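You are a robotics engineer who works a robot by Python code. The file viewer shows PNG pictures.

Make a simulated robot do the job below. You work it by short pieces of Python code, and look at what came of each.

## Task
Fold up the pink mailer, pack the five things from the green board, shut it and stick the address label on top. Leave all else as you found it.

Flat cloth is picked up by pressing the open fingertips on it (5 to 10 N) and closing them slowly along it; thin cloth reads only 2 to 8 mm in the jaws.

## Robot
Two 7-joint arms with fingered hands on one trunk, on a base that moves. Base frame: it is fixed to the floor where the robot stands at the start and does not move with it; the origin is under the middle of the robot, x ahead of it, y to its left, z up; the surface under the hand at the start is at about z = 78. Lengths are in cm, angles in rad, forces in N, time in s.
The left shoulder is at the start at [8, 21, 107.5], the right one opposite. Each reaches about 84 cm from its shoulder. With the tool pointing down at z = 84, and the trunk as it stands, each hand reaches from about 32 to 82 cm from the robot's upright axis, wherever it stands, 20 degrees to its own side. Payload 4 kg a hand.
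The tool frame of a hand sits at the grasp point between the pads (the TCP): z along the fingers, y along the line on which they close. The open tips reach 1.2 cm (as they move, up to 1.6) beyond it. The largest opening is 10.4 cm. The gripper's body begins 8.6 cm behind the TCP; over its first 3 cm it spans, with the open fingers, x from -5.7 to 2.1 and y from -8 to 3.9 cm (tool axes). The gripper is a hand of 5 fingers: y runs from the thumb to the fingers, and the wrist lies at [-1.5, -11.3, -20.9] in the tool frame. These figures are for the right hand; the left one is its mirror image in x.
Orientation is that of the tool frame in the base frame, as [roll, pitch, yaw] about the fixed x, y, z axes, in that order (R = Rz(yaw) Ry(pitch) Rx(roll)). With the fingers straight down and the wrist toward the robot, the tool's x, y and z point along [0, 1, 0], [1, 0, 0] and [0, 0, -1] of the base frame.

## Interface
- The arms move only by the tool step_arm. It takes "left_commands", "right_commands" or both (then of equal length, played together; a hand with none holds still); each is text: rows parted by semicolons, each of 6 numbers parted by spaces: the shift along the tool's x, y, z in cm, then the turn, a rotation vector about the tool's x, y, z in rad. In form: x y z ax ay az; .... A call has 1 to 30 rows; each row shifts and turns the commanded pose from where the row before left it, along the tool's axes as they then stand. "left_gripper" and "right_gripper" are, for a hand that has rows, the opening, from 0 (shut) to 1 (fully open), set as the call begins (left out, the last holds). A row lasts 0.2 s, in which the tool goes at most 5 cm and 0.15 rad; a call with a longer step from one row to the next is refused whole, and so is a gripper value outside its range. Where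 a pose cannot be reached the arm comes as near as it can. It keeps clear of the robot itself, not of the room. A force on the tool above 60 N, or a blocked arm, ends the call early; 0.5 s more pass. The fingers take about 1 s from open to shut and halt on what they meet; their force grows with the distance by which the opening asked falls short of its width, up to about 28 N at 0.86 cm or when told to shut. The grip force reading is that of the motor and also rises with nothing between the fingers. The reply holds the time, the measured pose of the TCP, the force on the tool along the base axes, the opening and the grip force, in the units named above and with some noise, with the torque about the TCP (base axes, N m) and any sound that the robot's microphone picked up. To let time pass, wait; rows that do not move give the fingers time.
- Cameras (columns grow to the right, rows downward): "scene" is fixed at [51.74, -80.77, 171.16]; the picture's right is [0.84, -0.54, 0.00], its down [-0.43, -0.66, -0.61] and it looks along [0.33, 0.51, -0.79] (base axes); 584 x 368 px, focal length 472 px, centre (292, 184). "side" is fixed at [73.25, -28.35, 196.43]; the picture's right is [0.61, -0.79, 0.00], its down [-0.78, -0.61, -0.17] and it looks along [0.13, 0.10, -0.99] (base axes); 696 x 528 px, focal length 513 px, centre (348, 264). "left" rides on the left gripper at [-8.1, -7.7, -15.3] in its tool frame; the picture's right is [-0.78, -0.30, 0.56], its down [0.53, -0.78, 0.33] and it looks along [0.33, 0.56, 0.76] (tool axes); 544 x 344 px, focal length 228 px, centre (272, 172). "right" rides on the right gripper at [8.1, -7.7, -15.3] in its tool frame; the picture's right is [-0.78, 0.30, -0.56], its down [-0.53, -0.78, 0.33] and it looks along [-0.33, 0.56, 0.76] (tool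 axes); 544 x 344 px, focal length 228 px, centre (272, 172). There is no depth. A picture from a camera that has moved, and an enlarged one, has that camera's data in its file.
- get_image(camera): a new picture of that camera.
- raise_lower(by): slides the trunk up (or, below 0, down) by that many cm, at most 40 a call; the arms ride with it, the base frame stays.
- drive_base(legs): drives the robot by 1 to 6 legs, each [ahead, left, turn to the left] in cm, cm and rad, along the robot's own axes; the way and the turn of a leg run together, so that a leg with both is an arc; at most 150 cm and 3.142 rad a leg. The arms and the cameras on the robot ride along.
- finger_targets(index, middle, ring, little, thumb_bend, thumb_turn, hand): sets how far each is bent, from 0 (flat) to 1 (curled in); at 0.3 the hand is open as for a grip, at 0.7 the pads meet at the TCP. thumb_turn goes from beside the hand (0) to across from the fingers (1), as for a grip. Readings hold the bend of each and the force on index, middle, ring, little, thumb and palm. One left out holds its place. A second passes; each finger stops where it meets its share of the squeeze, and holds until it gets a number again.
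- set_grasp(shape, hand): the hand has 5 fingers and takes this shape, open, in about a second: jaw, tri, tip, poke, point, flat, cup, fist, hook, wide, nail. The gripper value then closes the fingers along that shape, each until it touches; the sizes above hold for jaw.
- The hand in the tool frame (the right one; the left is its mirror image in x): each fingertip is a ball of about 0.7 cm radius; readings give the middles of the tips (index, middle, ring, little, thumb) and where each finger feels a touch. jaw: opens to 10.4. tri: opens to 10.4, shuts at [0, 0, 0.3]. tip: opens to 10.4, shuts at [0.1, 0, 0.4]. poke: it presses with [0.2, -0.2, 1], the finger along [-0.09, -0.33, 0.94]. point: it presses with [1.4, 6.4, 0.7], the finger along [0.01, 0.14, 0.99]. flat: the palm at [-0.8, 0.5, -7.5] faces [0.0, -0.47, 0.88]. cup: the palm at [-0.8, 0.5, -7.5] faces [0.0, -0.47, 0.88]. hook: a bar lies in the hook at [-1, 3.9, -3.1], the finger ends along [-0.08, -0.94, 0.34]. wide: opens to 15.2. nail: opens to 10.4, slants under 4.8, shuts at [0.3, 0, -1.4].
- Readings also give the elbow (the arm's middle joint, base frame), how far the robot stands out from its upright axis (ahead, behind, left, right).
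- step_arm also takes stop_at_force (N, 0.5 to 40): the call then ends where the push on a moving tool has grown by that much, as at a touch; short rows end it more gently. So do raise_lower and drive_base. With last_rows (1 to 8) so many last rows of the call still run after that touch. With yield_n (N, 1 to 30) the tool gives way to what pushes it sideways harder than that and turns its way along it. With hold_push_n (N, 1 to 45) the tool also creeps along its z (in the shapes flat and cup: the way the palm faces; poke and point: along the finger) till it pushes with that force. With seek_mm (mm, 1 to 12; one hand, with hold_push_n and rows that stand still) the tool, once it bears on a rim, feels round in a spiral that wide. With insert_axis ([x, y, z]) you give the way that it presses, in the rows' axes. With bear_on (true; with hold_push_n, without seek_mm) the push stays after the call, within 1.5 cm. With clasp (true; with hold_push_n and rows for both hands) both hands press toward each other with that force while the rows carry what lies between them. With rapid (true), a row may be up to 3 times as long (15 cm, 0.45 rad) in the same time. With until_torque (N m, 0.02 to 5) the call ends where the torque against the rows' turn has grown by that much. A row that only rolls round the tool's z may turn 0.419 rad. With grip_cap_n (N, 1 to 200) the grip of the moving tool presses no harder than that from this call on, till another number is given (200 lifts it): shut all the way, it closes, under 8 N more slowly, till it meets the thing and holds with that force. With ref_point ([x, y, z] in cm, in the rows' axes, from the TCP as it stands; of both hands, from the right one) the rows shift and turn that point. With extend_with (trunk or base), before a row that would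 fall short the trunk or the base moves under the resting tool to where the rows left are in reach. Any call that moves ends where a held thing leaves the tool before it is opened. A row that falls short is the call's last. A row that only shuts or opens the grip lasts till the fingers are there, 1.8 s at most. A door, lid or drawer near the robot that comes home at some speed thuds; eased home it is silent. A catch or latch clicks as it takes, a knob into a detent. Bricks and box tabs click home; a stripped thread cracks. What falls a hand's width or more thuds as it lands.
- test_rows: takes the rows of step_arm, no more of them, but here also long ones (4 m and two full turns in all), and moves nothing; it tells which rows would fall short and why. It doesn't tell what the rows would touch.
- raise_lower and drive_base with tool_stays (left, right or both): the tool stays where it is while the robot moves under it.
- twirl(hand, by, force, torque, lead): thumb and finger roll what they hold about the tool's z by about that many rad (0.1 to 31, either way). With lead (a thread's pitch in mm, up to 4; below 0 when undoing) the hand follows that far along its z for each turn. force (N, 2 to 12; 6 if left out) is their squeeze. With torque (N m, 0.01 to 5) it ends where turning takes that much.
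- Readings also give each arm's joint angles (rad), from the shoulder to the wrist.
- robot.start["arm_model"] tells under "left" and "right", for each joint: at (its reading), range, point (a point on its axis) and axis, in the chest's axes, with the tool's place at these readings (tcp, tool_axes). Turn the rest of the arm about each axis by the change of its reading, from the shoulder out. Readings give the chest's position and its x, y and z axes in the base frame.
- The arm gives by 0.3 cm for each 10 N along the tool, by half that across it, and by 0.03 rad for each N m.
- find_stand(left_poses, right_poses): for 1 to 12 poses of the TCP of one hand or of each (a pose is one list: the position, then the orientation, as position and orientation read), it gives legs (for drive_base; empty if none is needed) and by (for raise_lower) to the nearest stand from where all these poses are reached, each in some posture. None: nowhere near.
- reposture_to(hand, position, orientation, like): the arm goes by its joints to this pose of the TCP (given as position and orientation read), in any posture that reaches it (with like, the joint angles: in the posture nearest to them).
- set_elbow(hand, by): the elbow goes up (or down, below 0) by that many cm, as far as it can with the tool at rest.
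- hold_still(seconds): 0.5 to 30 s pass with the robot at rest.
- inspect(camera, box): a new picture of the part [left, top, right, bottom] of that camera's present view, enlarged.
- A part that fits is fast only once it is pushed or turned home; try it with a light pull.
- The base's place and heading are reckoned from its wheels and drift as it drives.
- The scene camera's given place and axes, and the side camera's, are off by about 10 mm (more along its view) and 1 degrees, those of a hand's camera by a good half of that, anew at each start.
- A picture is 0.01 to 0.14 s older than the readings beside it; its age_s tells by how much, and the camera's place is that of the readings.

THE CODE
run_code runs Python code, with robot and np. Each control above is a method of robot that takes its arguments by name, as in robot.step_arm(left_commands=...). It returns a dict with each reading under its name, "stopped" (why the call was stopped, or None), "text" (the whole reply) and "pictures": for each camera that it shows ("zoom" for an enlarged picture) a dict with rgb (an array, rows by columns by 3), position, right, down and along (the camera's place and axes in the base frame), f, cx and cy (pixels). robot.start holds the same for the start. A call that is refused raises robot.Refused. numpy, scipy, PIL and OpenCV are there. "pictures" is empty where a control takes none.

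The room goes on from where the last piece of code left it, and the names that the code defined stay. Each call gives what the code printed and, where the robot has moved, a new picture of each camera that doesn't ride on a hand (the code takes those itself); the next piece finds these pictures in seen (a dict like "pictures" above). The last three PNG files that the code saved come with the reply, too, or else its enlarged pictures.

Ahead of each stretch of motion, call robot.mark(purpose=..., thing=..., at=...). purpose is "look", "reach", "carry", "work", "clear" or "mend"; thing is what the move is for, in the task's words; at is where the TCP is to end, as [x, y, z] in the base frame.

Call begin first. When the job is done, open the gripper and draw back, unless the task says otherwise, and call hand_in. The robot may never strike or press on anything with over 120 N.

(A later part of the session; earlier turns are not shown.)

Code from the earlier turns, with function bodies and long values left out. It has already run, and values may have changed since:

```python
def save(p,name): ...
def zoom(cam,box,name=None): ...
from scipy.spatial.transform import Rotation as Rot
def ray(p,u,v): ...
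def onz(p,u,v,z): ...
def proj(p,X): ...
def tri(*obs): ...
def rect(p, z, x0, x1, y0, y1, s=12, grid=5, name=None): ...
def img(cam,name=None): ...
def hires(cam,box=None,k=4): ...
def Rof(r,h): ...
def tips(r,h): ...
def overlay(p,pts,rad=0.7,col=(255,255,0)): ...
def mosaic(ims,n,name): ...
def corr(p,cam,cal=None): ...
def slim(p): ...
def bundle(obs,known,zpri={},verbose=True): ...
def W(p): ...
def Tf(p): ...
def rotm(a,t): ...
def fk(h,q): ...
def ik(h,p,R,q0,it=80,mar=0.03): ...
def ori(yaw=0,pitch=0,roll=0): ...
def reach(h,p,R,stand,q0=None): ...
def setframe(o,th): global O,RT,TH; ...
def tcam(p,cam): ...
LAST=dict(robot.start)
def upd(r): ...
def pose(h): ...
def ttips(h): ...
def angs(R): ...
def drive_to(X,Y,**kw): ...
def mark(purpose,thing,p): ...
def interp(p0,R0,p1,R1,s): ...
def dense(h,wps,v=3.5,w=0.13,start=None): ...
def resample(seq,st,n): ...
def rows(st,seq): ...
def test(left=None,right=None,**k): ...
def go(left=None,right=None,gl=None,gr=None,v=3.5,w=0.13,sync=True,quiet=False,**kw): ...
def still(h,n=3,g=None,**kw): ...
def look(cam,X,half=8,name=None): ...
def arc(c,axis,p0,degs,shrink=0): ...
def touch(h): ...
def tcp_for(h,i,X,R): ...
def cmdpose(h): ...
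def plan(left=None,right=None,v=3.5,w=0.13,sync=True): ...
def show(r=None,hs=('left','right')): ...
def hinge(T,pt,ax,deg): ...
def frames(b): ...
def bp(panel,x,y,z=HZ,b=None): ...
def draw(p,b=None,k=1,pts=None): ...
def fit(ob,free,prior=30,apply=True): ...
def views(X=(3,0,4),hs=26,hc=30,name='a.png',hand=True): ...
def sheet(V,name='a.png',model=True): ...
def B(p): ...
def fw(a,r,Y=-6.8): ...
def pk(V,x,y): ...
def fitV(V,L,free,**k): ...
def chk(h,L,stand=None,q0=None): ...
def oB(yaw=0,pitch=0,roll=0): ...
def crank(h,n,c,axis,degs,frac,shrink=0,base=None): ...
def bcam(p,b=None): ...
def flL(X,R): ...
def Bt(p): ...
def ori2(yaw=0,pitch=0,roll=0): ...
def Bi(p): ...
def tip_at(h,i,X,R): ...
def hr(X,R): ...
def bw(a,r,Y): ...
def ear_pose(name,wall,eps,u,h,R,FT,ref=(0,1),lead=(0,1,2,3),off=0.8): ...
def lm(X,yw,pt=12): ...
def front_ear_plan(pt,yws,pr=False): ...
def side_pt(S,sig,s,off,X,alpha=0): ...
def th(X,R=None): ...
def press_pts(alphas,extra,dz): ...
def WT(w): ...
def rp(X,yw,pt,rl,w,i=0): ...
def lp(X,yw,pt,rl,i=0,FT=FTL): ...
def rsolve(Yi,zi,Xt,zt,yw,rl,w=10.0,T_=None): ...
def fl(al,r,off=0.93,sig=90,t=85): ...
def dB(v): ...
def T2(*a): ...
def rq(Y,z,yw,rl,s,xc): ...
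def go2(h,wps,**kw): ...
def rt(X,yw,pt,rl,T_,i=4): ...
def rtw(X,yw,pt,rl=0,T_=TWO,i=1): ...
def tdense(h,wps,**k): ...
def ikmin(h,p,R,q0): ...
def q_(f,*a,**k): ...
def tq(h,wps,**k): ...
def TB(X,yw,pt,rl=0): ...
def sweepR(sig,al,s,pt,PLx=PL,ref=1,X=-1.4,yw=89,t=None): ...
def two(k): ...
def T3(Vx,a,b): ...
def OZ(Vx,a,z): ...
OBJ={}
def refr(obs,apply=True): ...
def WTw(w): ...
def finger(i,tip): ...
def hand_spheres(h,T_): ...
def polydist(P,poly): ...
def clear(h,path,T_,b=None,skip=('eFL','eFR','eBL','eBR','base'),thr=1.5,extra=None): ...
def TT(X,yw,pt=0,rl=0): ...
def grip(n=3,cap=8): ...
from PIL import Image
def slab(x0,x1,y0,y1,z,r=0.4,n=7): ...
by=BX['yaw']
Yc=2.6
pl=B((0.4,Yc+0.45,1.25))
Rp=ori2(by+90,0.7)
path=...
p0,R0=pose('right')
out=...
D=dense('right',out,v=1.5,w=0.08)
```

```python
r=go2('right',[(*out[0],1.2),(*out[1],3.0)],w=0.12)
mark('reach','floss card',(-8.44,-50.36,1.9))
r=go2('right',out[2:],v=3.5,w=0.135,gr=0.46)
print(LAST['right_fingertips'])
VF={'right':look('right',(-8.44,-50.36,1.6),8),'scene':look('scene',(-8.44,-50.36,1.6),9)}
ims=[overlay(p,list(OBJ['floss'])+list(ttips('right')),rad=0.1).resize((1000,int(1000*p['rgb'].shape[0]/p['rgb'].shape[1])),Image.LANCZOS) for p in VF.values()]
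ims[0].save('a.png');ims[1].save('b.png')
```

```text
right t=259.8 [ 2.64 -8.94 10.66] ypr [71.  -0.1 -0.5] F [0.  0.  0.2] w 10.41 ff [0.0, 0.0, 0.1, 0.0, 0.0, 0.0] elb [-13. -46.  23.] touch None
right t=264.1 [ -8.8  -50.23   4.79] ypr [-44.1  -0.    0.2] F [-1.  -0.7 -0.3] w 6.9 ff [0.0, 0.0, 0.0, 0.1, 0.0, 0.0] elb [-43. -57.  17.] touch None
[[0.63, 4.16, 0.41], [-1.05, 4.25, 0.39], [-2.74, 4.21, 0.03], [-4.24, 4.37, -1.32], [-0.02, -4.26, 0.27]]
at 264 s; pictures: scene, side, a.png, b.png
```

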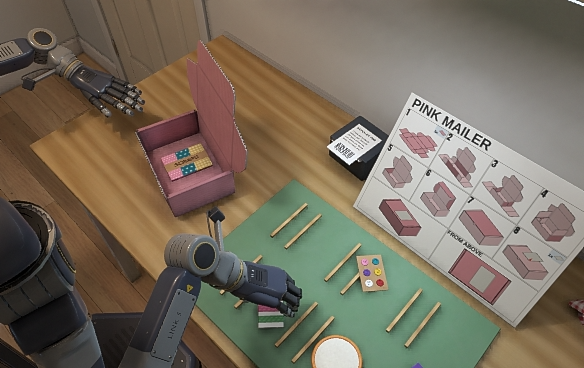

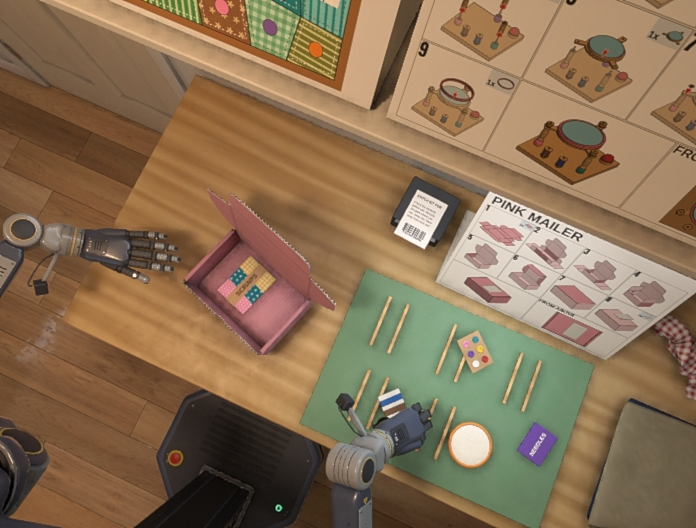

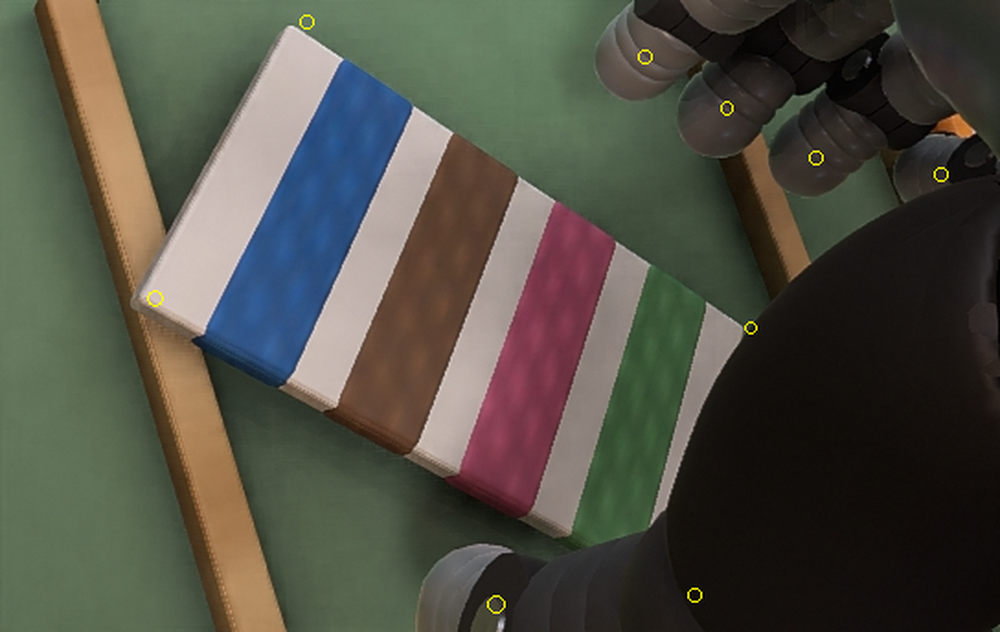

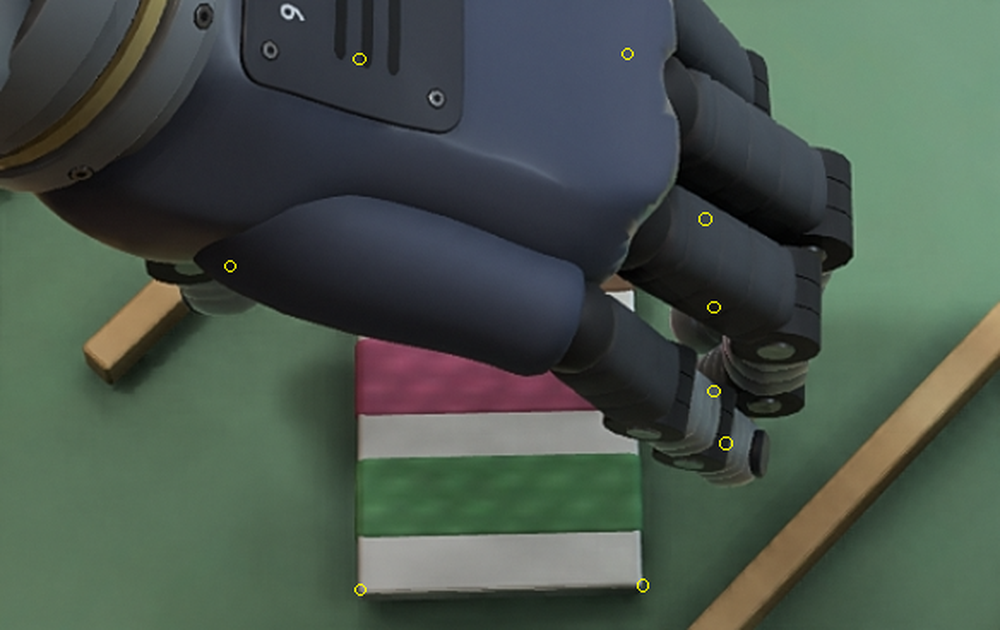

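```python
p=VF['right'];k=p['rgb'].shape[1]/1000
for uv,z,o in (((137,298),2.11,0),((290,25),1.86,1),((748,330),1.16,2)):
    X=onz(p,uv[0]*k,uv[1]*k,z);print(X.round(2),(X-OBJ['floss'][o]).round(2))
r=upd(robot.get_image(camera='right'));print([k_ for k_ in r if k_!='pictures'])
print(pose('right'),p['position'])
P,R=pose('right');print((p['position']-P)@R)
for uv,z in (((285,380),1.98),((525,510),1.77),((410,106),1.7),((615,240),1.4)):
    X=onz(p,uv[0]*k,uv[1]*k,z);print(X.round(2),((X-P)@R).round(2))
```

```text
[ -6.72 -44.82   2.11] [ 0.08  0.24 -0.  ]
[ -3.2  -48.22   1.86] [ 0.    0.28 -0.  ]
[-10.09 -55.55   1.16] [-0.02  0.1   0.  ]
['stopped', 'text', 'taken']
(array([ -8.8 , -50.23,   4.79]), array([[ 0.7 ,  0.72,  0.  ],
       [ 0.72, -0.7 ,  0.  ],
       [ 0.  , -0.  , -1.  ]])) [ -8.92 -39.11  20.38]
[  7.95  -7.83 -15.56]
[ -8.35 -46.51   1.98] [ 2.97 -2.26  2.82]
[-11.32 -49.63   1.77] [-1.34 -2.23  3.02]
[ -4.8 -49.9   1.7] [3.01 2.65 3.1 ]
[ -7.81 -53.15   1.4 ] [-1.42  2.75  3.38]
at 264 s; pictures: none, as the robot has not moved
```

```python
gF=TT((-8.25,-50.03,1.92),-43.9,-1.0,0)
r=go(right=[(gF[0]+[0,0,1.2],gF[1],1.2),(*gF,0.6)],gr=0.43)
print(ttips('right').round(2))
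p=look('right',(-8.44,-50.36,1.6),8);overlay(p,list(ttips('right')),rad=0.7).save('a.png')
```

```text
right t=265.3 [ -8.23 -50.06   2.21] ypr [-43.7  -0.9  -0.1] F [0.3 0.7 0.3] w 6.53 ff [0.1, 0.0, 0.0, 0.1, 0.0, 0.1] elb [-43. -60.  19.] touch None
[[ -4.95 -52.38   1.81]
 [ -6.05 -53.69   1.74]
 [ -7.12 -54.85   2.17]
 [ -8.17 -56.02   3.31]
 [-11.2  -47.27   1.93]]
at 265 s; pictures: scene, side, a.png
```

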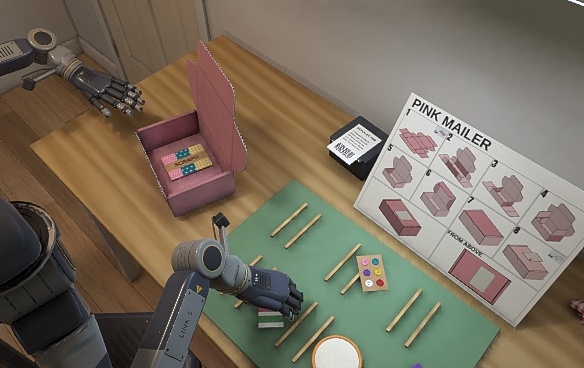

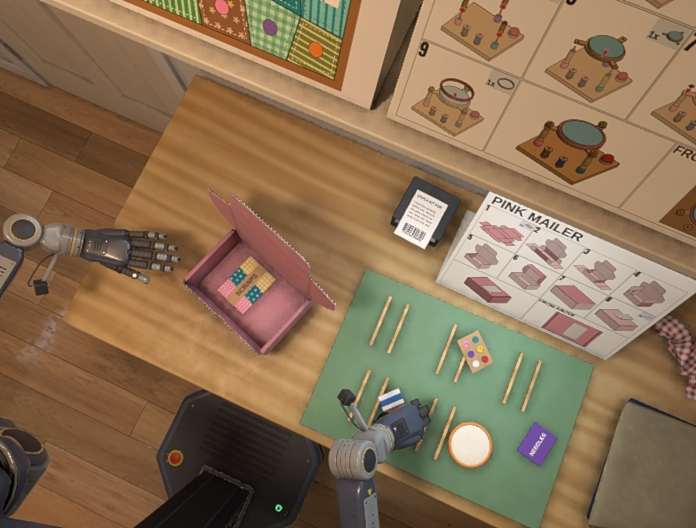

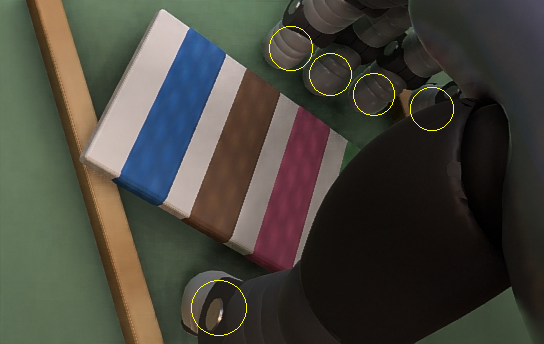

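```python
L=[img('right') for _ in range(8)]
print(np.array([p['position'] for p in L]).round(3))
print(np.array([p['along'] for p in L]).round(4))
print(LAST['right_position'], np.array(LAST['right_position'])+Rof(LAST,'right')@[8.1,-7.7,-15.3])
```

```text
[[ 67.47 -33.8   95.54]
 [ 67.47 -33.8   95.54]
 [ 67.47 -33.8   95.54]
 [ 67.47 -33.8   95.54]
 [ 67.47 -33.8   95.54]
 [ 67.47 -33.8   95.54]
 [ 67.47 -33.8   95.54]
 [ 67.47 -33.8   95.54]]
[[ 0.29 -0.57 -0.77]
 [ 0.29 -0.57 -0.77]
 [ 0.29 -0.57 -0.77]
 [ 0.29 -0.57 -0.77]
 [ 0.29 -0.57 -0.77]
 [ 0.29 -0.57 -0.77]
 [ 0.29 -0.57 -0.77]
 [ 0.29 -0.57 -0.77]]
[69.52, -44.5, 80.21] [ 67.28 -33.71  95.62]
at 265 s; pictures: none, as the robot has not moved
```

```python
def cpose(h):
    p=img(h);Rc=np.array([p['right'],p['down'],p['along']]).T
    R=Rof(LAST,h);s=1 if h=='right' else -1
    return Tf(np.array(p['position'])-R@[8.1*s,-7.7,-15.3])
r=upd(robot.step_arm(right_commands='0 0 0.24 0 0 0'));show(r,['right']);print(cpose('right'))
r=upd(robot.step_arm(right_commands='; '.join(['0 0 0 0 0 0']*7),right_gripper=0.0,grip_cap_n=8));show(r,['right']);print(LAST['right_gripper_force'],ttips('right').round(2))
p=look('right',(-8.44,-50.36,1.6),8);overlay(p,list(ttips('right')),rad=0.7).save('a.png')
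```

```text
right t=265.8 [ -8.22 -50.07   2.16] ypr [-43.8  -0.7  -0.1] F [1.1 0.6 3.5] w 6.49 ff [2.0, 1.9, 0.1, 0.0, 0.0, 0.1] elb [-42. -60.  20.] touch [(0, array([ -4.4 , -52.25,   0.89])), (1, array([ -5.91, -53.38,   0.92]))]
[ -8.23 -50.22   2.08]
right t=268.1 [ -8.22 -50.35   2.05] ypr [-43.8  -0.6  -0.1] F [ 0.1 -1.4  4.7] w 4.58 ff [7.0, 0.5, 1.7, 0.0, 6.6, 0.0] elb [-42. -60.  20.] touch [(0, array([ -5.67, -51.74,   1.4 ])), (1, array([ -7.14, -52.97,   1.53])), (2, array([ -8.17, -54.17,   1.41])), (4, array([ -9.96, -48.62,   1.72]))]
8.5 [[ -5.55 -51.99   1.61]
 [ -6.6  -53.41   1.76]
 [ -8.02 -54.25   2.05]
 [ -8.99 -55.38   3.2 ]
 [-10.32 -48.39   1.84]]
at 268 s; pictures: scene, side, a.png
```

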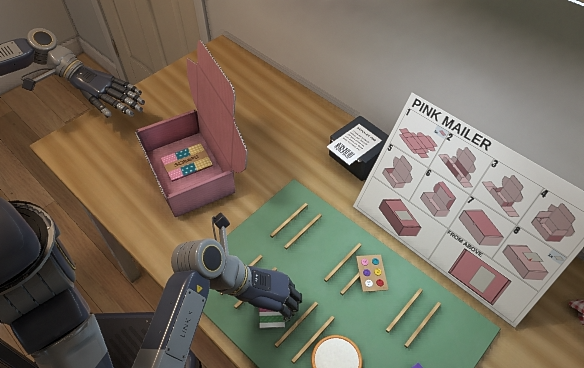

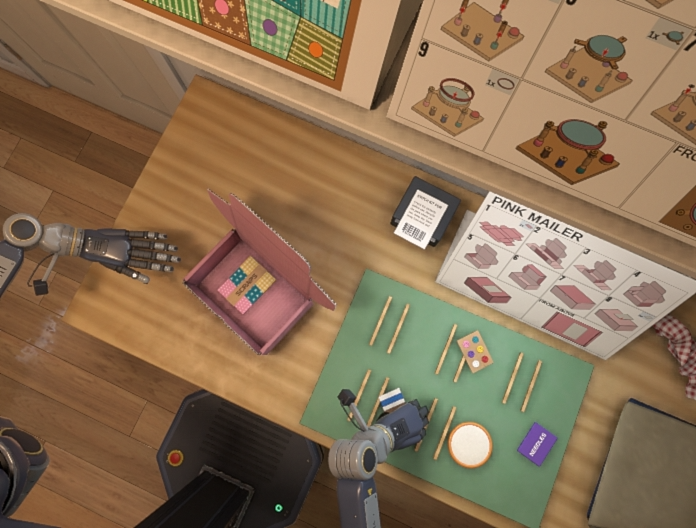

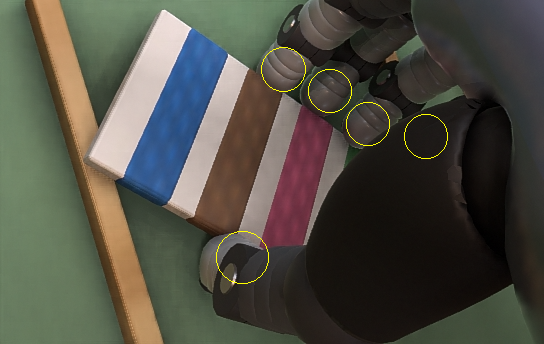

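```python
mark('carry','floss card',B((0.3,-5.9,1.4)))
P,R=pose('right')
r=go(right=[(P+[0,0,1.6],R,0.5)])
print(LAST['right_gripper_force'],LAST['right_fingertips'])
p=look('right',(-8.44,-50.36,2.6),8);overlay(p,list(ttips('right')),rad=0.7).save('a.png')
p=look('scene',(-8.44,-50.36,2.6),9,'b.png')
```

```text
right t=269.3 [ -8.17 -50.24   3.65] ypr [-43.8  -1.   -0.1] F [ 0.1 -0.3  0. ] w 4.58 ff [6.0, 0.5, 0.3, 0.1, 6.7, 0.1] elb [-41. -62.  22.] touch [(0, array([ -5.89, -51.65,   3.09])), (1, array([ -7.04, -52.9 ,   2.93])), (2, array([ -8.35, -54.4 ,   2.97])), (4, array([ -9.92, -48.57,   3.38]))]
8.3 [[0.66, 3.07, 0.41], [-1.09, 3.29, 0.26], [-2.67, 2.82, -0.02], [-4.17, 2.91, -1.17], [-0.04, -2.87, 0.24]]
at 269 s; pictures: scene, side, a.png, b.png
```

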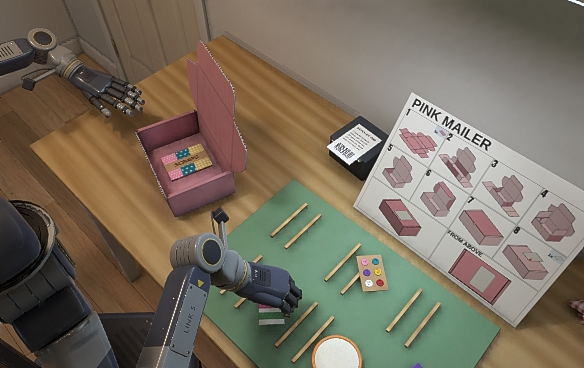

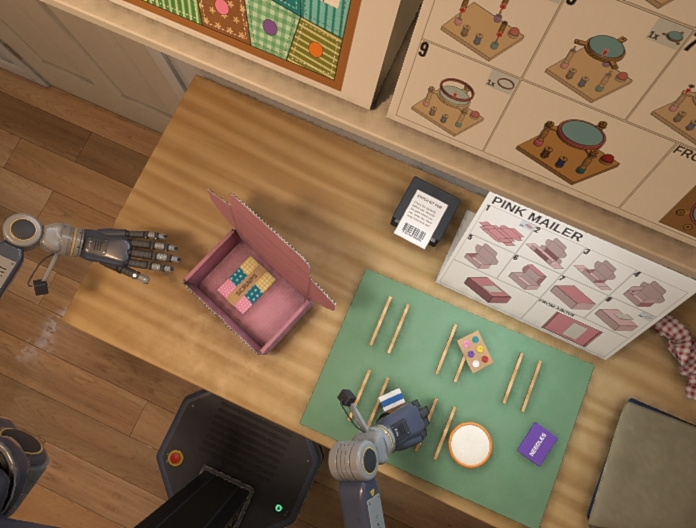

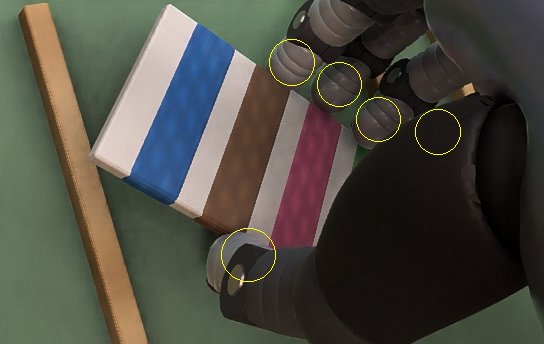

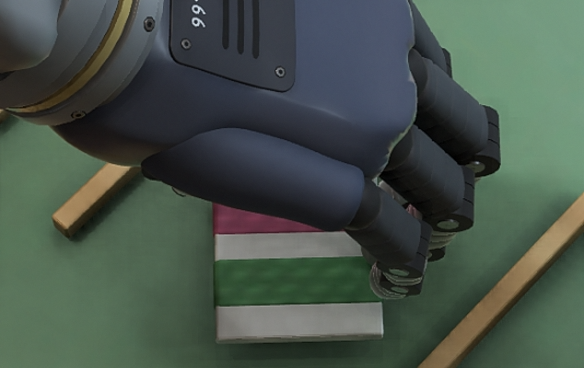

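```python
V={'side':look('side',B((0,0,1)),16),'scene':look('scene',B((0,0,1)),18)}
sheet(V,'a.png')
Tn=np.array(LAST['right_fingertips']);ex=slab(-5.25,4.75,-2.4,2.6,0.6,r=0.3)
for Y in(-5.0,-5.4,-5.8):
    for pt in (0,-3):
        print(Y,pt,clear('right',[TB((0,Y,z),90,pt) for z in(9,7,5,3,1.45)],Tn,extra=ex,thr=2),clear('right',[TB((0,Y,z),90,pt) for z in(9,7,5,3,1.45)],WTw(5.9),thr=2))
```

```text
-5.0 0 {'tR': (1.1, 'thenar', 4), 'uR': (1.1, 'thenar', 4), 'sR': (1.7, 'thenar', 4)} {'tR': (0.8, 'thenar', 3), 'uR': (0.8, 'thenar', 3), 'sR': (1.5, 'thenar', 4)}
-5.0 -3 {'tR': (1.4, 'thenar', 4), 'uR': (1.4, 'thenar', 4)} {'tR': (1.1, 'thenar', 3), 'uR': (1.1, 'thenar', 4), 'sR': (1.7, 'thenar', 3)}
-5.4 0 {'tR': (0.7, 'thenar', 4), 'uR': (0.7, 'thenar', 4), 'sR': (1.3, 'thenar', 4)} {'sR': (1.1, 'thenar', 4), 'tR': (0.4, 'thenar', 3), 'uR': (0.4, 'thenar', 3)}
-5.4 -3 {'tR': (1.0, 'thenar', 4), 'uR': (1.0, 'thenar', 4), 'sR': (1.7, 'thenar', 4)} {'tR': (0.7, 'thenar', 3), 'uR': (0.7, 'thenar', 4), 'sR': (1.3, 'thenar', 3)}
-5.8 0 {'tR': (0.3, 'thenar', 4), 'uR': (0.3, 'thenar', 4), 'sR': (0.9, 'thenar', 4)} {'sR': (0.7, 'thenar', 4), 'tR': (0.0, 'thenar', 3), 'uR': (0.0, 'thenar', 3)}
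-5.8 -3 {'tR': (0.6, 'thenar', 4), 'uR': (0.6, 'thenar', 4), 'sR': (1.3, 'thenar', 4)} {'sR': (0.9, 'thenar', 3), 'tR': (0.3, 'thenar', 3), 'uR': (0.3, 'thenar', 4)}
at 269 s; pictures: a.png
```

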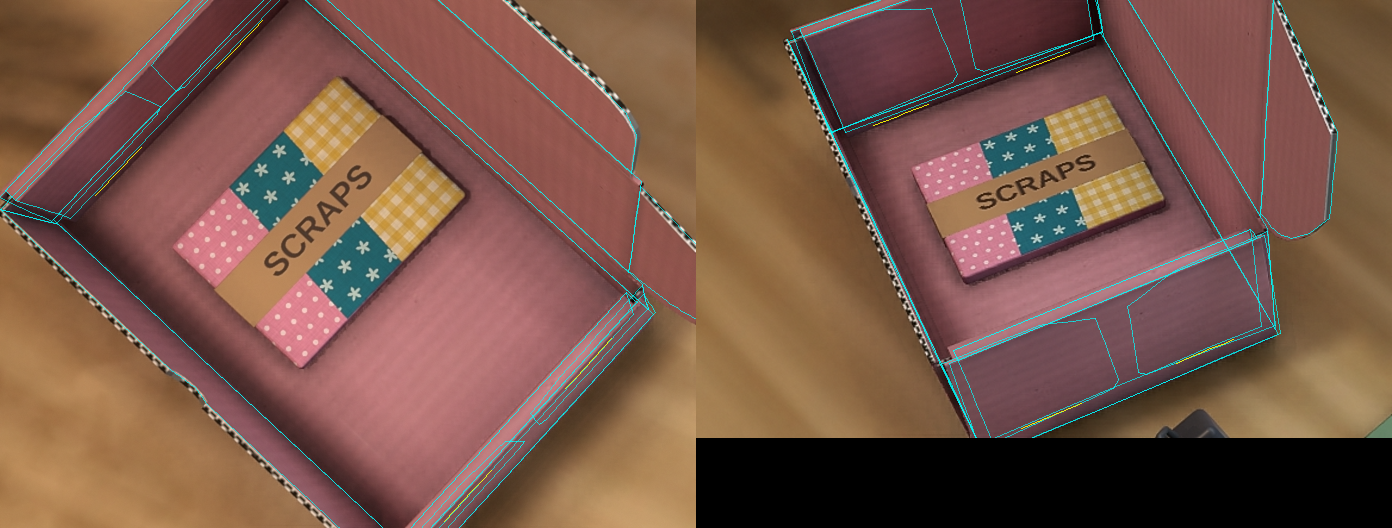

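```python
for a,b in (((173,246),(912,168)),((340,76),(1108,95)),((466,194),(1165,200)),((300,368),(964,277))):
    print(T2(pk(V,*a),pk(V,*b)))
path=[TT((-8.0,-47,8),-30,-1),TT((-7,-35,11.3),12),TT((-4.5,-22,11.5),55),TB((-0.3,-5.2,10.5),88),TB((0,-5.4,6),90,-1),TB((0,-5.55,1.6),90,-1.5)]
print(clear('right',dense('right',path,v=1.5,w=0.08),Tn,extra=ex,thr=3));print(tq('right',path))
```

```text
(array([-4.82,  6.67,  0.92]), array([0.3, 0.3]))
(array([6.1 , 6.42, 1.09]), array([0.2, 0.1]))
(array([ 5.98, -1.72,  0.92]), array([0.3, 0.3]))
(array([-4.92, -1.61,  1.  ]), array([0.1, 0.1]))
Traceback (most recent call last):
  File "code153", line 4, in <module>
    path=[TT((-8.0,-47,8),-30,-1),TT((-7,-35,11.3),12),TT((-4.5,-22,11.5),55),TB((-0.3,-5.2,10.5),88),TB((0,-5.4,6),90,-1),TB((0,-5.55,1.6),90,-1.5)]
                                                                              ~~^^^^^^^^^^^^^^^^^^^^^
TypeError: TB() missing 1 required positional argument: 'pt'
at 269 s; pictures: none, as the robot has not moved
```

```python
path=[(*TT((-8.0,-47,8),-30,-1),2.2),TT((-7,-35,11.3),12),TT((-4.5,-22,11.5),55),TB((-0.3,-5.2,10.5),88,0),(*TB((0,-5.6,5.5),90,-2),2.4),(*TB((0,-5.8,1.65),90,-3),1.3)]
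c=clear('right',dense('right',path,v=1.5,w=0.08),Tn,extra=ex,thr=3);print(c);t=tq('right',path);print(t)
if min(v[0] for v in c.values())>0.3 and 'every row' in t[1]:
    r=go(right=path,v=3.0,w=0.12)
    print(LAST['right_gripper_force'],LAST['right_fingertips'],Bi(pose('right')[0]))
    p=img('right','h.png')
```

```text
{'sR': (1.3, 'thenar', 36), 'tR': (0.6, 'thenar', 36), 'uR': (0.6, 'thenar', 36), 'front': (2.7, 'held', 25), 'back': (2.4, 'held', 36), 'lid': (2.4, 'palm', 36)}
(24, 'every row is in reach')
right t=275.3 [  0.78 -14.87   1.63] ypr [72.4 -2.6  0.3] F [-1.9 -0.4  5.2] w 4.54 ff [6.5, 1.0, 0.6, 0.0, 6.7, 0.0] elb [-14. -52.  26.] touch [(0, array([  1.04, -12.26,   0.68])), (1, array([  3.  , -11.52,   1.07])), (2, array([  4.54, -13.31,   0.72])), (4, array([  0.05, -16.99,   1.42]))]
7.9 [[0.57, 3.06, 0.36], [-1.06, 3.17, 0.3], [-2.7, 2.77, -0.01], [-4.3, 2.91, -1.25], [0.11, -2.88, 0.33]] [-0.01 -5.62  1.63]
at 275 s; pictures: scene, side, h.png
```

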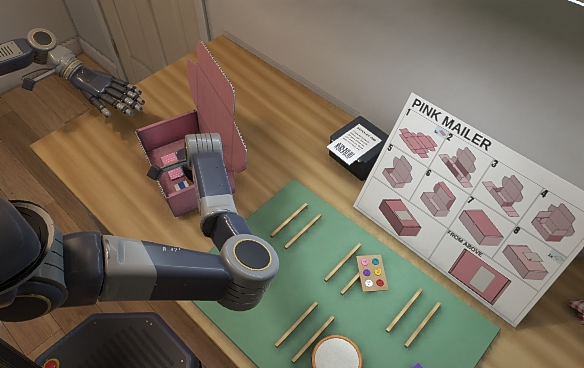

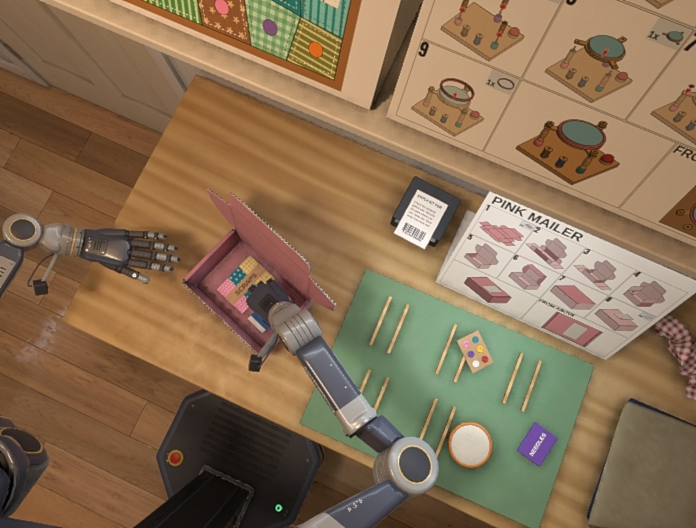

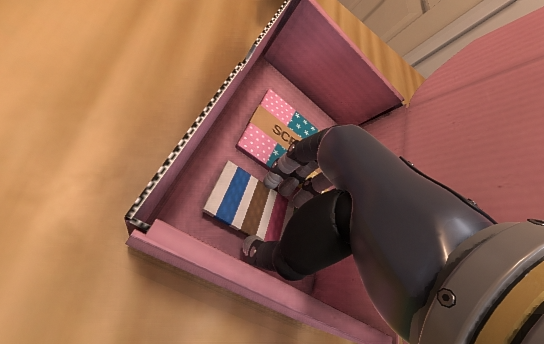

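```python
BC=np.array([11.3,-61.06,0]);ux=ori2(-39.5)[:,0]
gB=BC+2.2*ux
out=[(*TB((0,-5.5,3.8),90,-3),1.2),(*TB((-0.5,-5.2,10.5),88,0),3.0),TT((-4.5,-24,11.5),50),TT((-0.5,-39,11),10),TT((9.5,-55,8.5),-28,-2),TT((gB[0],gB[1],5.2),-39.5,-4)]
c=clear('right',dense('right',out,v=1.5,w=0.08),WTw(6.9),thr=3);print(c);t=tq('right',out);print(t)
if 'every row' in t[1] and all(v[0]>1 for k_,v in c.items() if k_ not in('sR','tR','uR')):
    mark('clear','floss card',out[1][0])
    P,R=pose('right')
    r=upd(robot.step_arm(right_commands='0 0 -0.1 0 0 0; 0 0 -0.1 0 0 0; 0 0 0 0 0 0',right_gripper=0.385));show(r,['right'])
    r=go2('right',out[:2],w=0.12)
    mark('reach','button card',(gB[0],gB[1],2.2))
    r=go2('right',out[2:],v=3.5,w=0.135,gr=0.46)
    VF={'right':look('right',(11.3,-61.06,1.6),7),'scene':look('scene',(11.3,-61.06,1.6),9)}
    ims=[overlay(p,list(OBJ['button'])+list(ttips('right')),rad=0.1).resize((1000,int(1000*p['rgb'].shape[0]/p['rgb'].shape[1])),Image.LANCZOS) for p in VF.values()]
    ims[0].save('a.png');ims[1].save('b.png')
```

```text
{'back': (2.6, 'little1', 0), 'lid': (2.6, 'palm', 0), 'sR': (0.9, 'thenar', 0), 'tR': (0.3, 'thenar', 0), 'uR': (0.3, 'thenar', 0), 'wR': (1.8, 'ring2', 17)}
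(23, 'every row is in reach')
right t=277.4 [  0.79 -14.85   1.66] ypr [72.4 -2.7  0.1] F [-0.3 -2.1  3. ] w 5.94 ff [0.0, 2.4, 0.1, 0.0, 0.1, 0.1] elb [-15. -52.  26.] touch [(1, array([  3.21, -11.04,   0.95]))]
right t=278.8 [  0.4  -14.36  10.76] ypr [70.7 -0.5  0.1] F [-0.1 -0.3 -0.4] w 6.01 ff [0.0, 0.0, 0.1, 0.1, 0.1, 0.0] elb [-13. -53.  30.] touch None
right t=282.8 [ 13.01 -59.36   5.05] ypr [-39.3  -4.3   0.1] F [0.5 0.1 0.1] w 7.22 ff [0.0, 0.0, 0.0, 0.1, 0.0, 0.1] elb [-25. -62.  27.] touch None
at 283 s; pictures: scene, side, a.png, b.png
```

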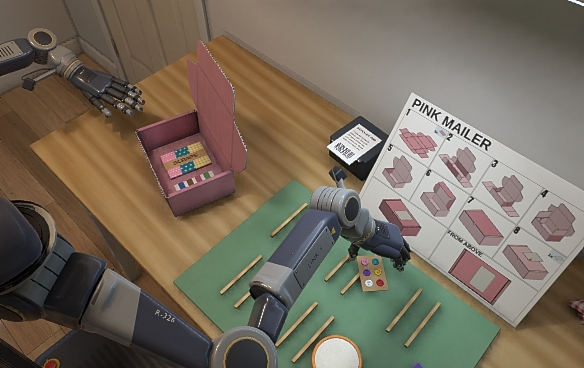

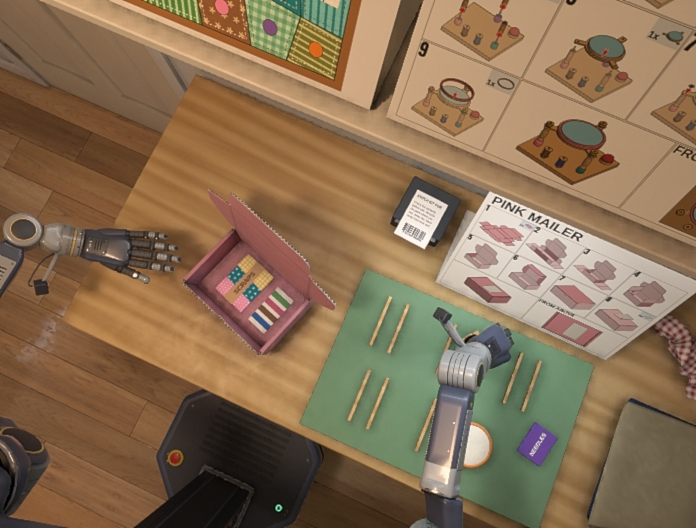

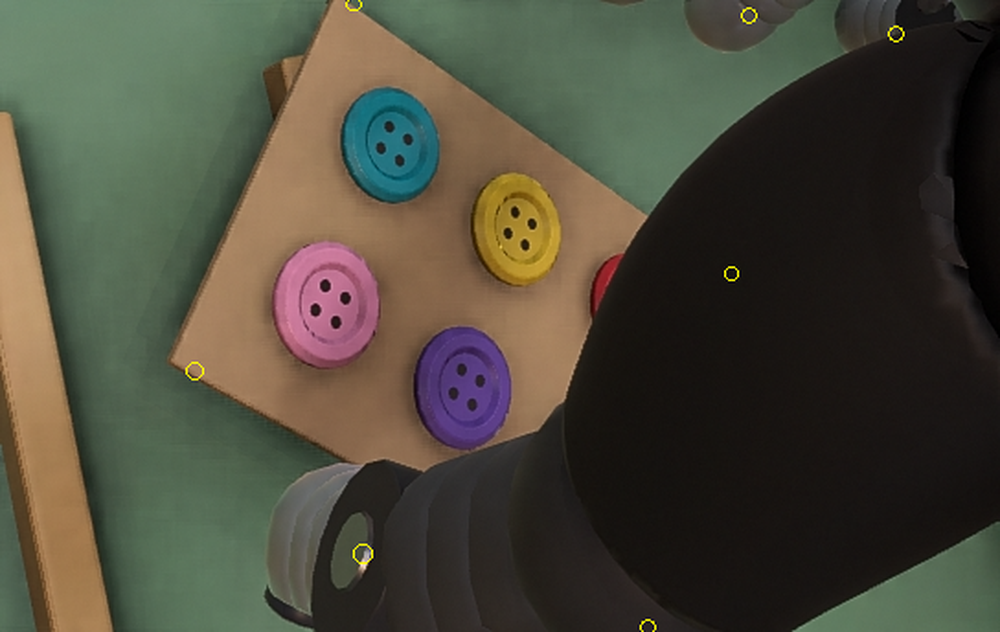

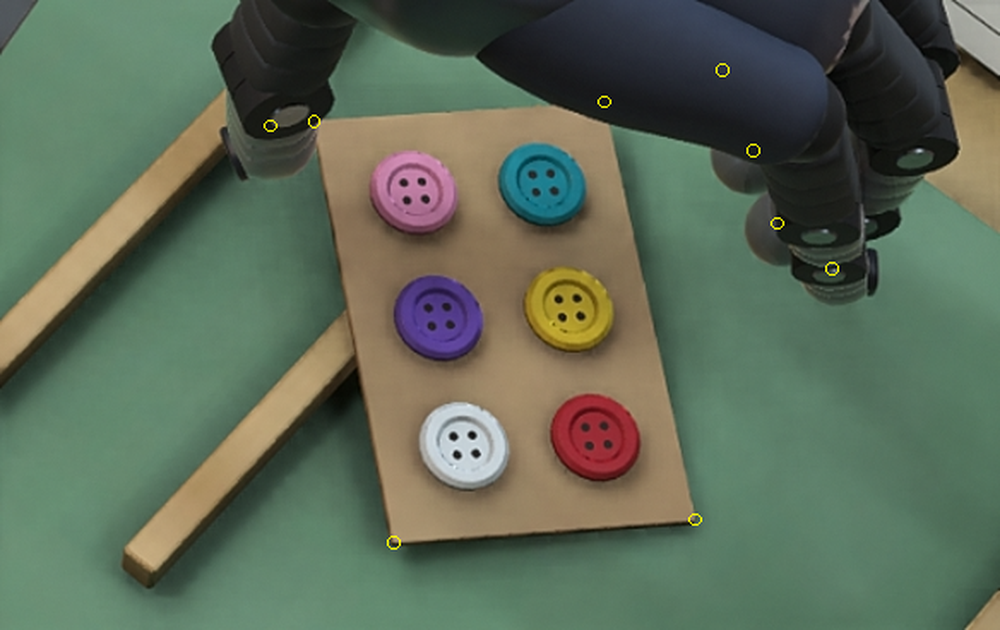

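```python
p=VF['right'];k=p['rgb'].shape[1]/1000;q=VF['scene'];k2=q['rgb'].shape[1]/1000
for a,b in (((168,360),(317,121)),((329,304),(414,190)),((393,144),(542,181)),((520,228),(570,306)),((466,387),(438,315))):
    X,e=tri((p,a[0]*k,a[1]*k),(q,b[0]*k2,b[1]*k2));print(X.round(2),np.round(e,1))
P,R=pose('right');Pc=cpose('right');print(P,Pc)
Rh=ori2(-39.5)
for uv,z in (((168,360),2.22),((330,455),2.05),((335,-5),1.78),((490,103),1.6),((645,213),1.3)):
    X=onz(p,uv[0]*k,uv[1]*k,z);print(X.round(2),((X-BC)@Rh).round(2))
print([((c-BC)@Rh).round(2) for c in OBJ['button']])
```

```text
[ 11.98 -56.19   1.79] [1.9 1.3]
[ 12.09 -58.4    1.86] [0. 0.]
[ 13.94 -59.92   1.69] [0.4 0.3]
[ 12.39 -61.79   1.48] [0.3 0.2]
[ 10.53 -60.23   1.66] [0.3 0.3]
[ 13.01 -59.36   5.05] [ 13.19 -59.42   5.06]
[ 11.97 -56.     2.22] [ 4.33 -2.7  -2.22]
[ 10.31 -57.89   2.05] [ 1.82 -2.78 -2.05]
[ 16.12 -59.5    1.78] [ 4.27  2.73 -1.78]
[ 14.24 -61.7    1.6 ] [ 1.37  2.68 -1.6 ]
[ 12.13 -64.2    1.3 ] [-1.9   2.64 -1.3 ]
[array([ 3.96, -2.68, -2.22]), array([ 3.96,  2.78, -1.78]), array([-3.97,  2.67, -1.  ]), array([-3.97, -2.78, -1.46])]
at 283 s; pictures: none, as the robot has not moved
```

```python
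gB=BC+2.4*ux
g=TT((gB[0],gB[1],2.1),-39.8,-1.0,0)
r=go(right=[(g[0]+[0,0,1.1],g[1],1.2),(*g,0.55)])
print(ttips('right').round(2),cpose('right'))
p=look('right',(12.3,-60,1.6),7);overlay(p,list(ttips('right')),rad=0.7).save('a.png')
p=look('scene',(12.3,-60,1.6),8);overlay(p,list(ttips('right')),rad=0.7).save('b.png')
```

```text
right t=283.8 [ 12.55 -59.38   1.94] ypr [-39.8  -0.7   0.2] F [ 0.7  0.5 -0.8] w 7.22 ff [0.0, 0.6, 0.0, 0.0, 0.1, 0.1] elb [-26. -62.  25.] touch [(1, array([ 15.21, -62.68,   0.65]))]
[[ 16.1  -61.58   1.48]
 [ 15.14 -62.94   1.51]
 [ 14.   -64.17   1.94]
 [ 13.22 -65.54   3.16]
 [  9.26 -56.59   1.75]] [ 12.66 -59.38   2.03]
at 284 s; pictures: scene, side, a.png, b.png
```

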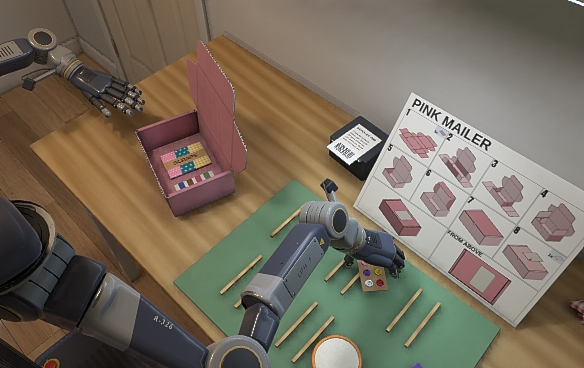

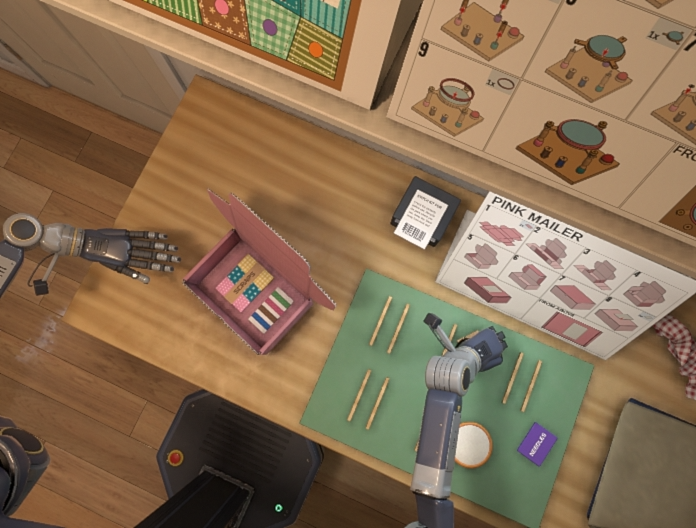

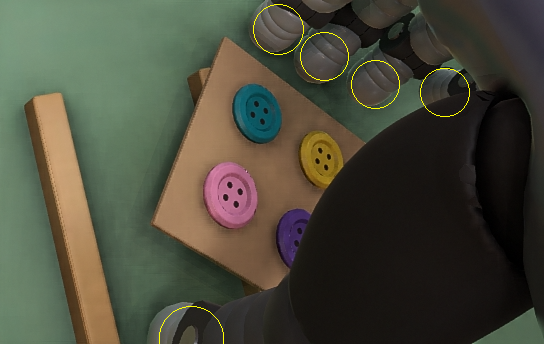

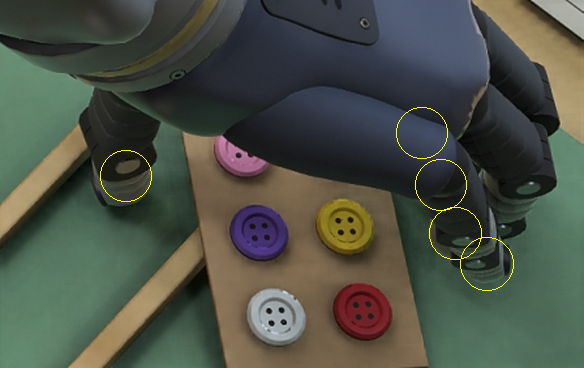

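```python
r=upd(robot.step_arm(right_commands='; '.join(['0 0 0 0 0 0']*8),right_gripper=0.0,grip_cap_n=6));show(r,['right']);print(LAST['right_gripper_force'],ttips('right').round(2))
p=look('right',(12.3,-60,1.6),7);overlay(p,list(ttips('right')),rad=0.7).save('a.png')
p=look('scene',(12.3,-60,1.6),8,'b.png')
```

```text
right t=287.1 [ 12.37 -59.35   2.01] ypr [-40.   -0.7   0.2] F [ 1.6 -2.5  0.6] w 2.81 ff [2.6, 0.3, 0.1, 0.0, 0.0, 0.0] elb [-26. -62.  25.] touch [(0, array([ 14.22, -59.61,   1.37]))]
5.0 [[ 14.25 -60.14   1.56]
 [ 13.17 -61.29   1.63]
 [ 12.43 -62.91   2.  ]
 [ 10.78 -63.68   3.17]
 [ 10.89 -57.95   1.88]]
at 287 s; pictures: scene, side, a.png, b.png
```

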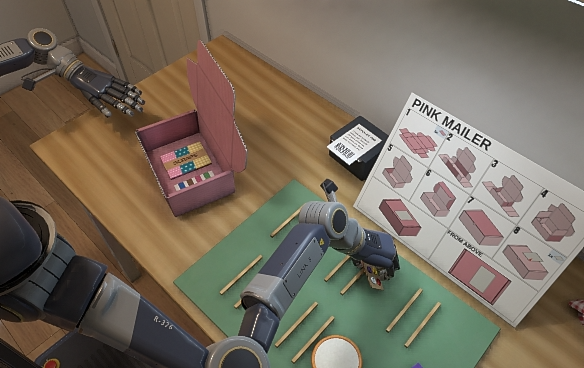

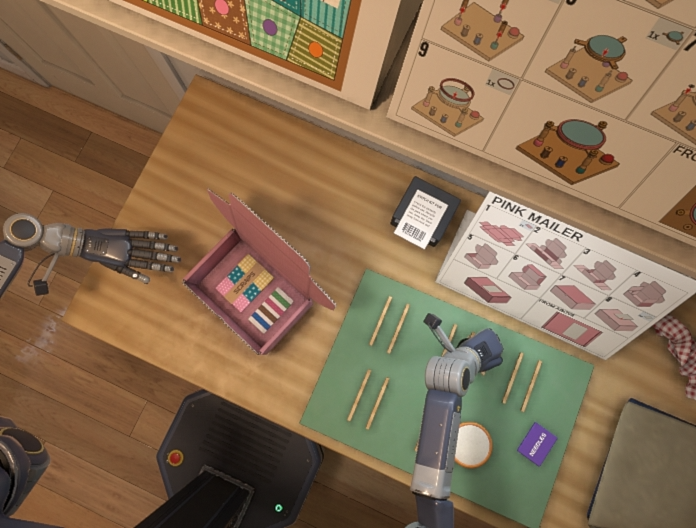

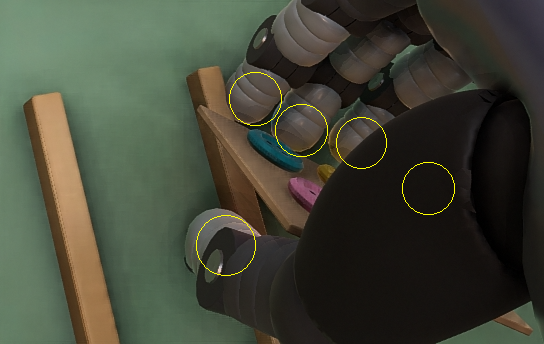

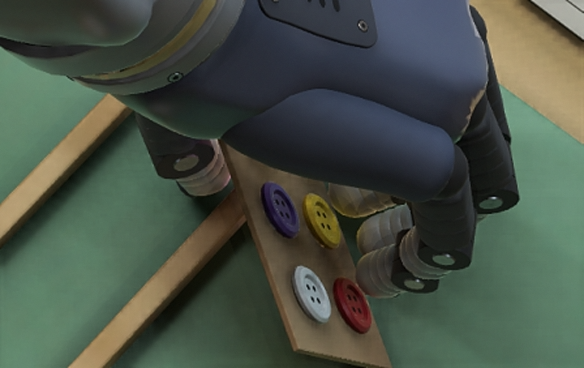

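```python
V={'right':look('right',(12.3,-60.5,2.6),8),'scene':look('scene',(12.3,-61,2.6),8),'side':look('side',(12.3,-61,2.6),9)}
sheet(V,'a.png',model=False)
print(LAST['text'][LAST['text'].find('right_position'):])
```

```text
right_position: [91.67, -48.98, 80.01]
right_orientation: [-3.129, -0.003, 1.097]
right_ft_force: [2.1, -2.1, 0.6]
right_mean force: [0.54, -0.6, 1.09]
right_wrist_torque: [0.0, -0.03, -0.03]
right_width: 2.81
right_gripper_force: 5.0
right_shape: wide
right_bend: [0.61, 0.61, 0.58, 0.65, 0.58, 1.0]
right_finger forces: [2.6, 0.3, 0.1, 0.0, 0.0, 0.0]
right_fingertips: [[0.6, 1.95, 0.43], [-0.98, 1.86, 0.35], [-2.69, 2.33, -0.03], [-4.34, 1.55, -1.19], [0.12, -2.03, 0.16]]
right_touch: [[0.99, 1.59, 0.62], -, -, -, -]
right_joint angles: [1.052, 1.077, -1.51, 1.258, 0.534, -1.117, 1.072]
right_elbow: [54.68, -59.65, 103.23]
right joints allow a turn about the tool's z of: [1.571, -1.745]
trunk travel left (down, up): [-54.9, 29.1]
robot x, y, heading: [25.61, -20.23, 0.227]
stands out: [62.5, 27.0, 54.4, 51.9]
chest position: [26.0, -20.28, 117.37]
chest axes: [[0.9743, 0.2252, -0.0023], [-0.2252, 0.9743, 0.0002], [0.0023, 0.0004, 1.0]]
at 287 s; pictures: a.png
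```

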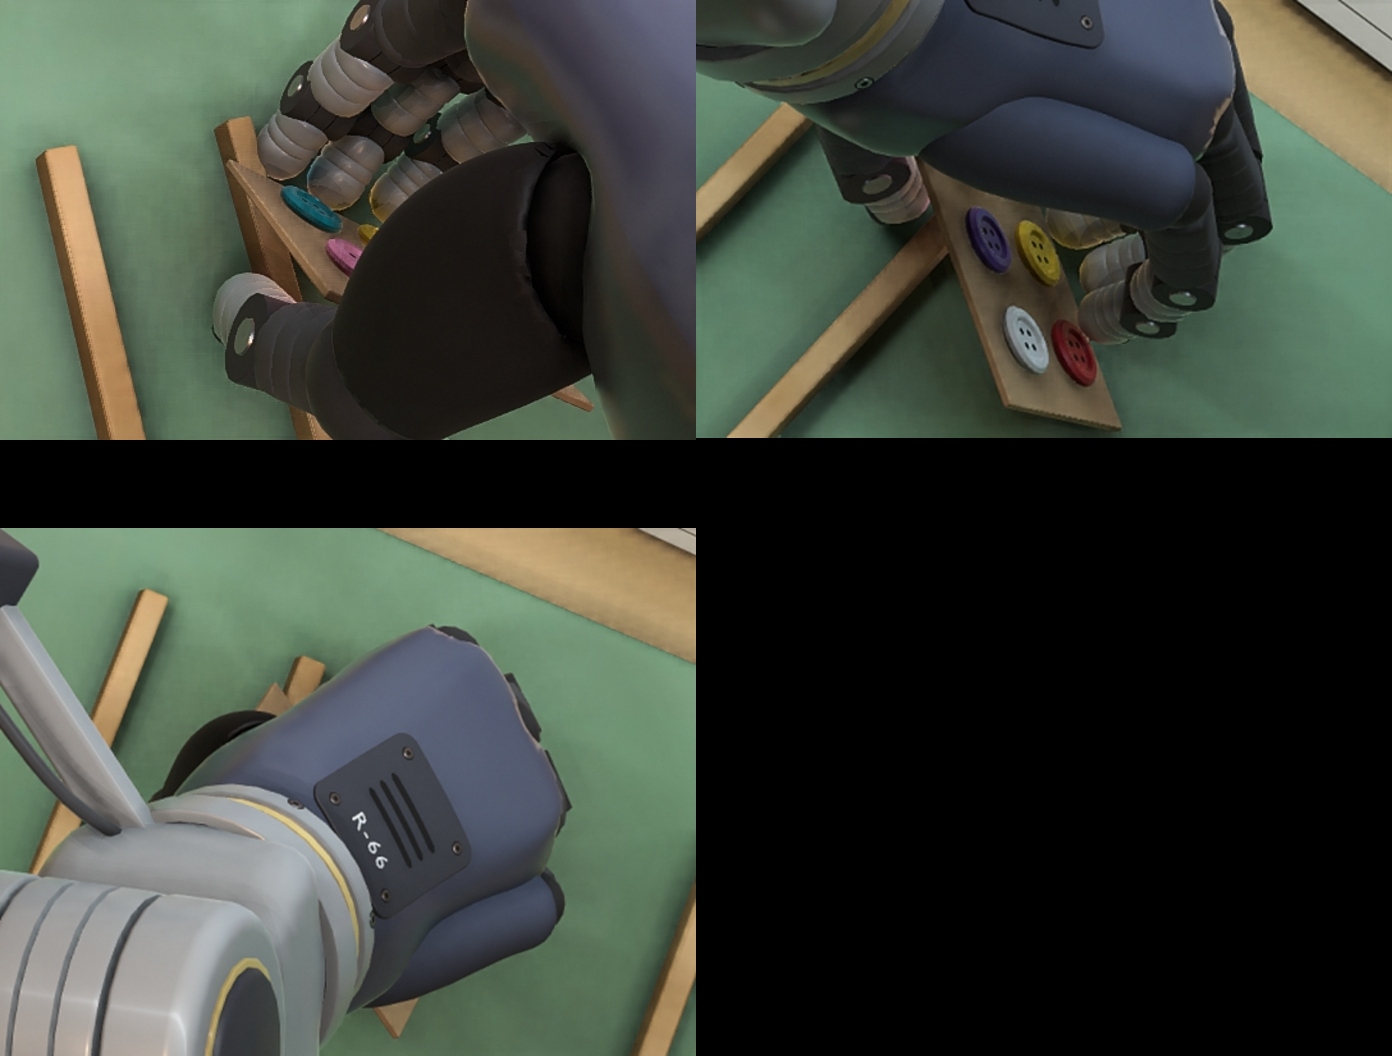

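```python
from scipy.optimize import least_squares
CL={'A':(3.98,-2.74,0),'B':(3.98,2.74,0),'C':(-3.98,2.74,0),'D':(-3.98,-2.74,0)}
def fitrig(V,obs,CL,x0):
    ob=[(*pk(V,x,y),np.array(CL[n],float)) for n,x,y in obs]
    def f(x):
        R=Rot.from_rotvec(x[3:]).as_matrix();res=[]
        for p,uv,c in ob:
            X=x[:3]+R@c;z=(X-p['position'])@p['along'];res+=list((proj(p,X)-uv)*z/p['f'])
        return np.array(res)
    s=least_squares(f,x0);R=Rot.from_rotvec(s.x[3:]).as_matrix();print('res',np.abs(s.fun).max().round(2));return s.x[:3],R
R0c=np.array([[0.636,0.772,0],[0.5,-0.41,-0.76],np.cross([0.636,0.772,0],[0.5,-0.41,-0.76])]).T
c_,Rc=fitrig(V,[('B',229,160),('A',331,299),('D',594,409),('D',1005,404),('C',1122,430),('B',276,683),('C',398,1037)],CL,np.r_[10.5,-60.5,3,Rot.from_matrix(R0c).as_rotvec()])
P,R=pose('right')
for n,c in CL.items(): X=c_+Rc@c;print(n,X.round(2),'tool',((X-P)@R).round(2))
print('normal tool',(Rc[:,2]@R).round(2), 'tips in card',((ttips('right')-c_)@Rc).round(2))
```

```text
res 1.71
A [ 11.45 -57.18   5.8 ] tool [ 1.08 -2.15 -3.76]
B [ 13.92 -58.75   1.17] tool [1.45 0.82 0.83]
C [  9.1  -65.07   0.74] tool [-6.49  1.19  1.23]
D [  6.63 -63.5    5.37] tool [-6.86 -1.78 -3.36]
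normal tool [-0.01 -0.84  0.54] tips in card [[ 3.1   2.96 -1.16]
 [ 1.53  2.74 -1.11]
 [-0.18  2.56 -1.69]
 [-1.73  1.05 -1.65]
 [ 2.82  0.55  2.04]]
at 287 s; pictures: none, as the robot has not moved
```

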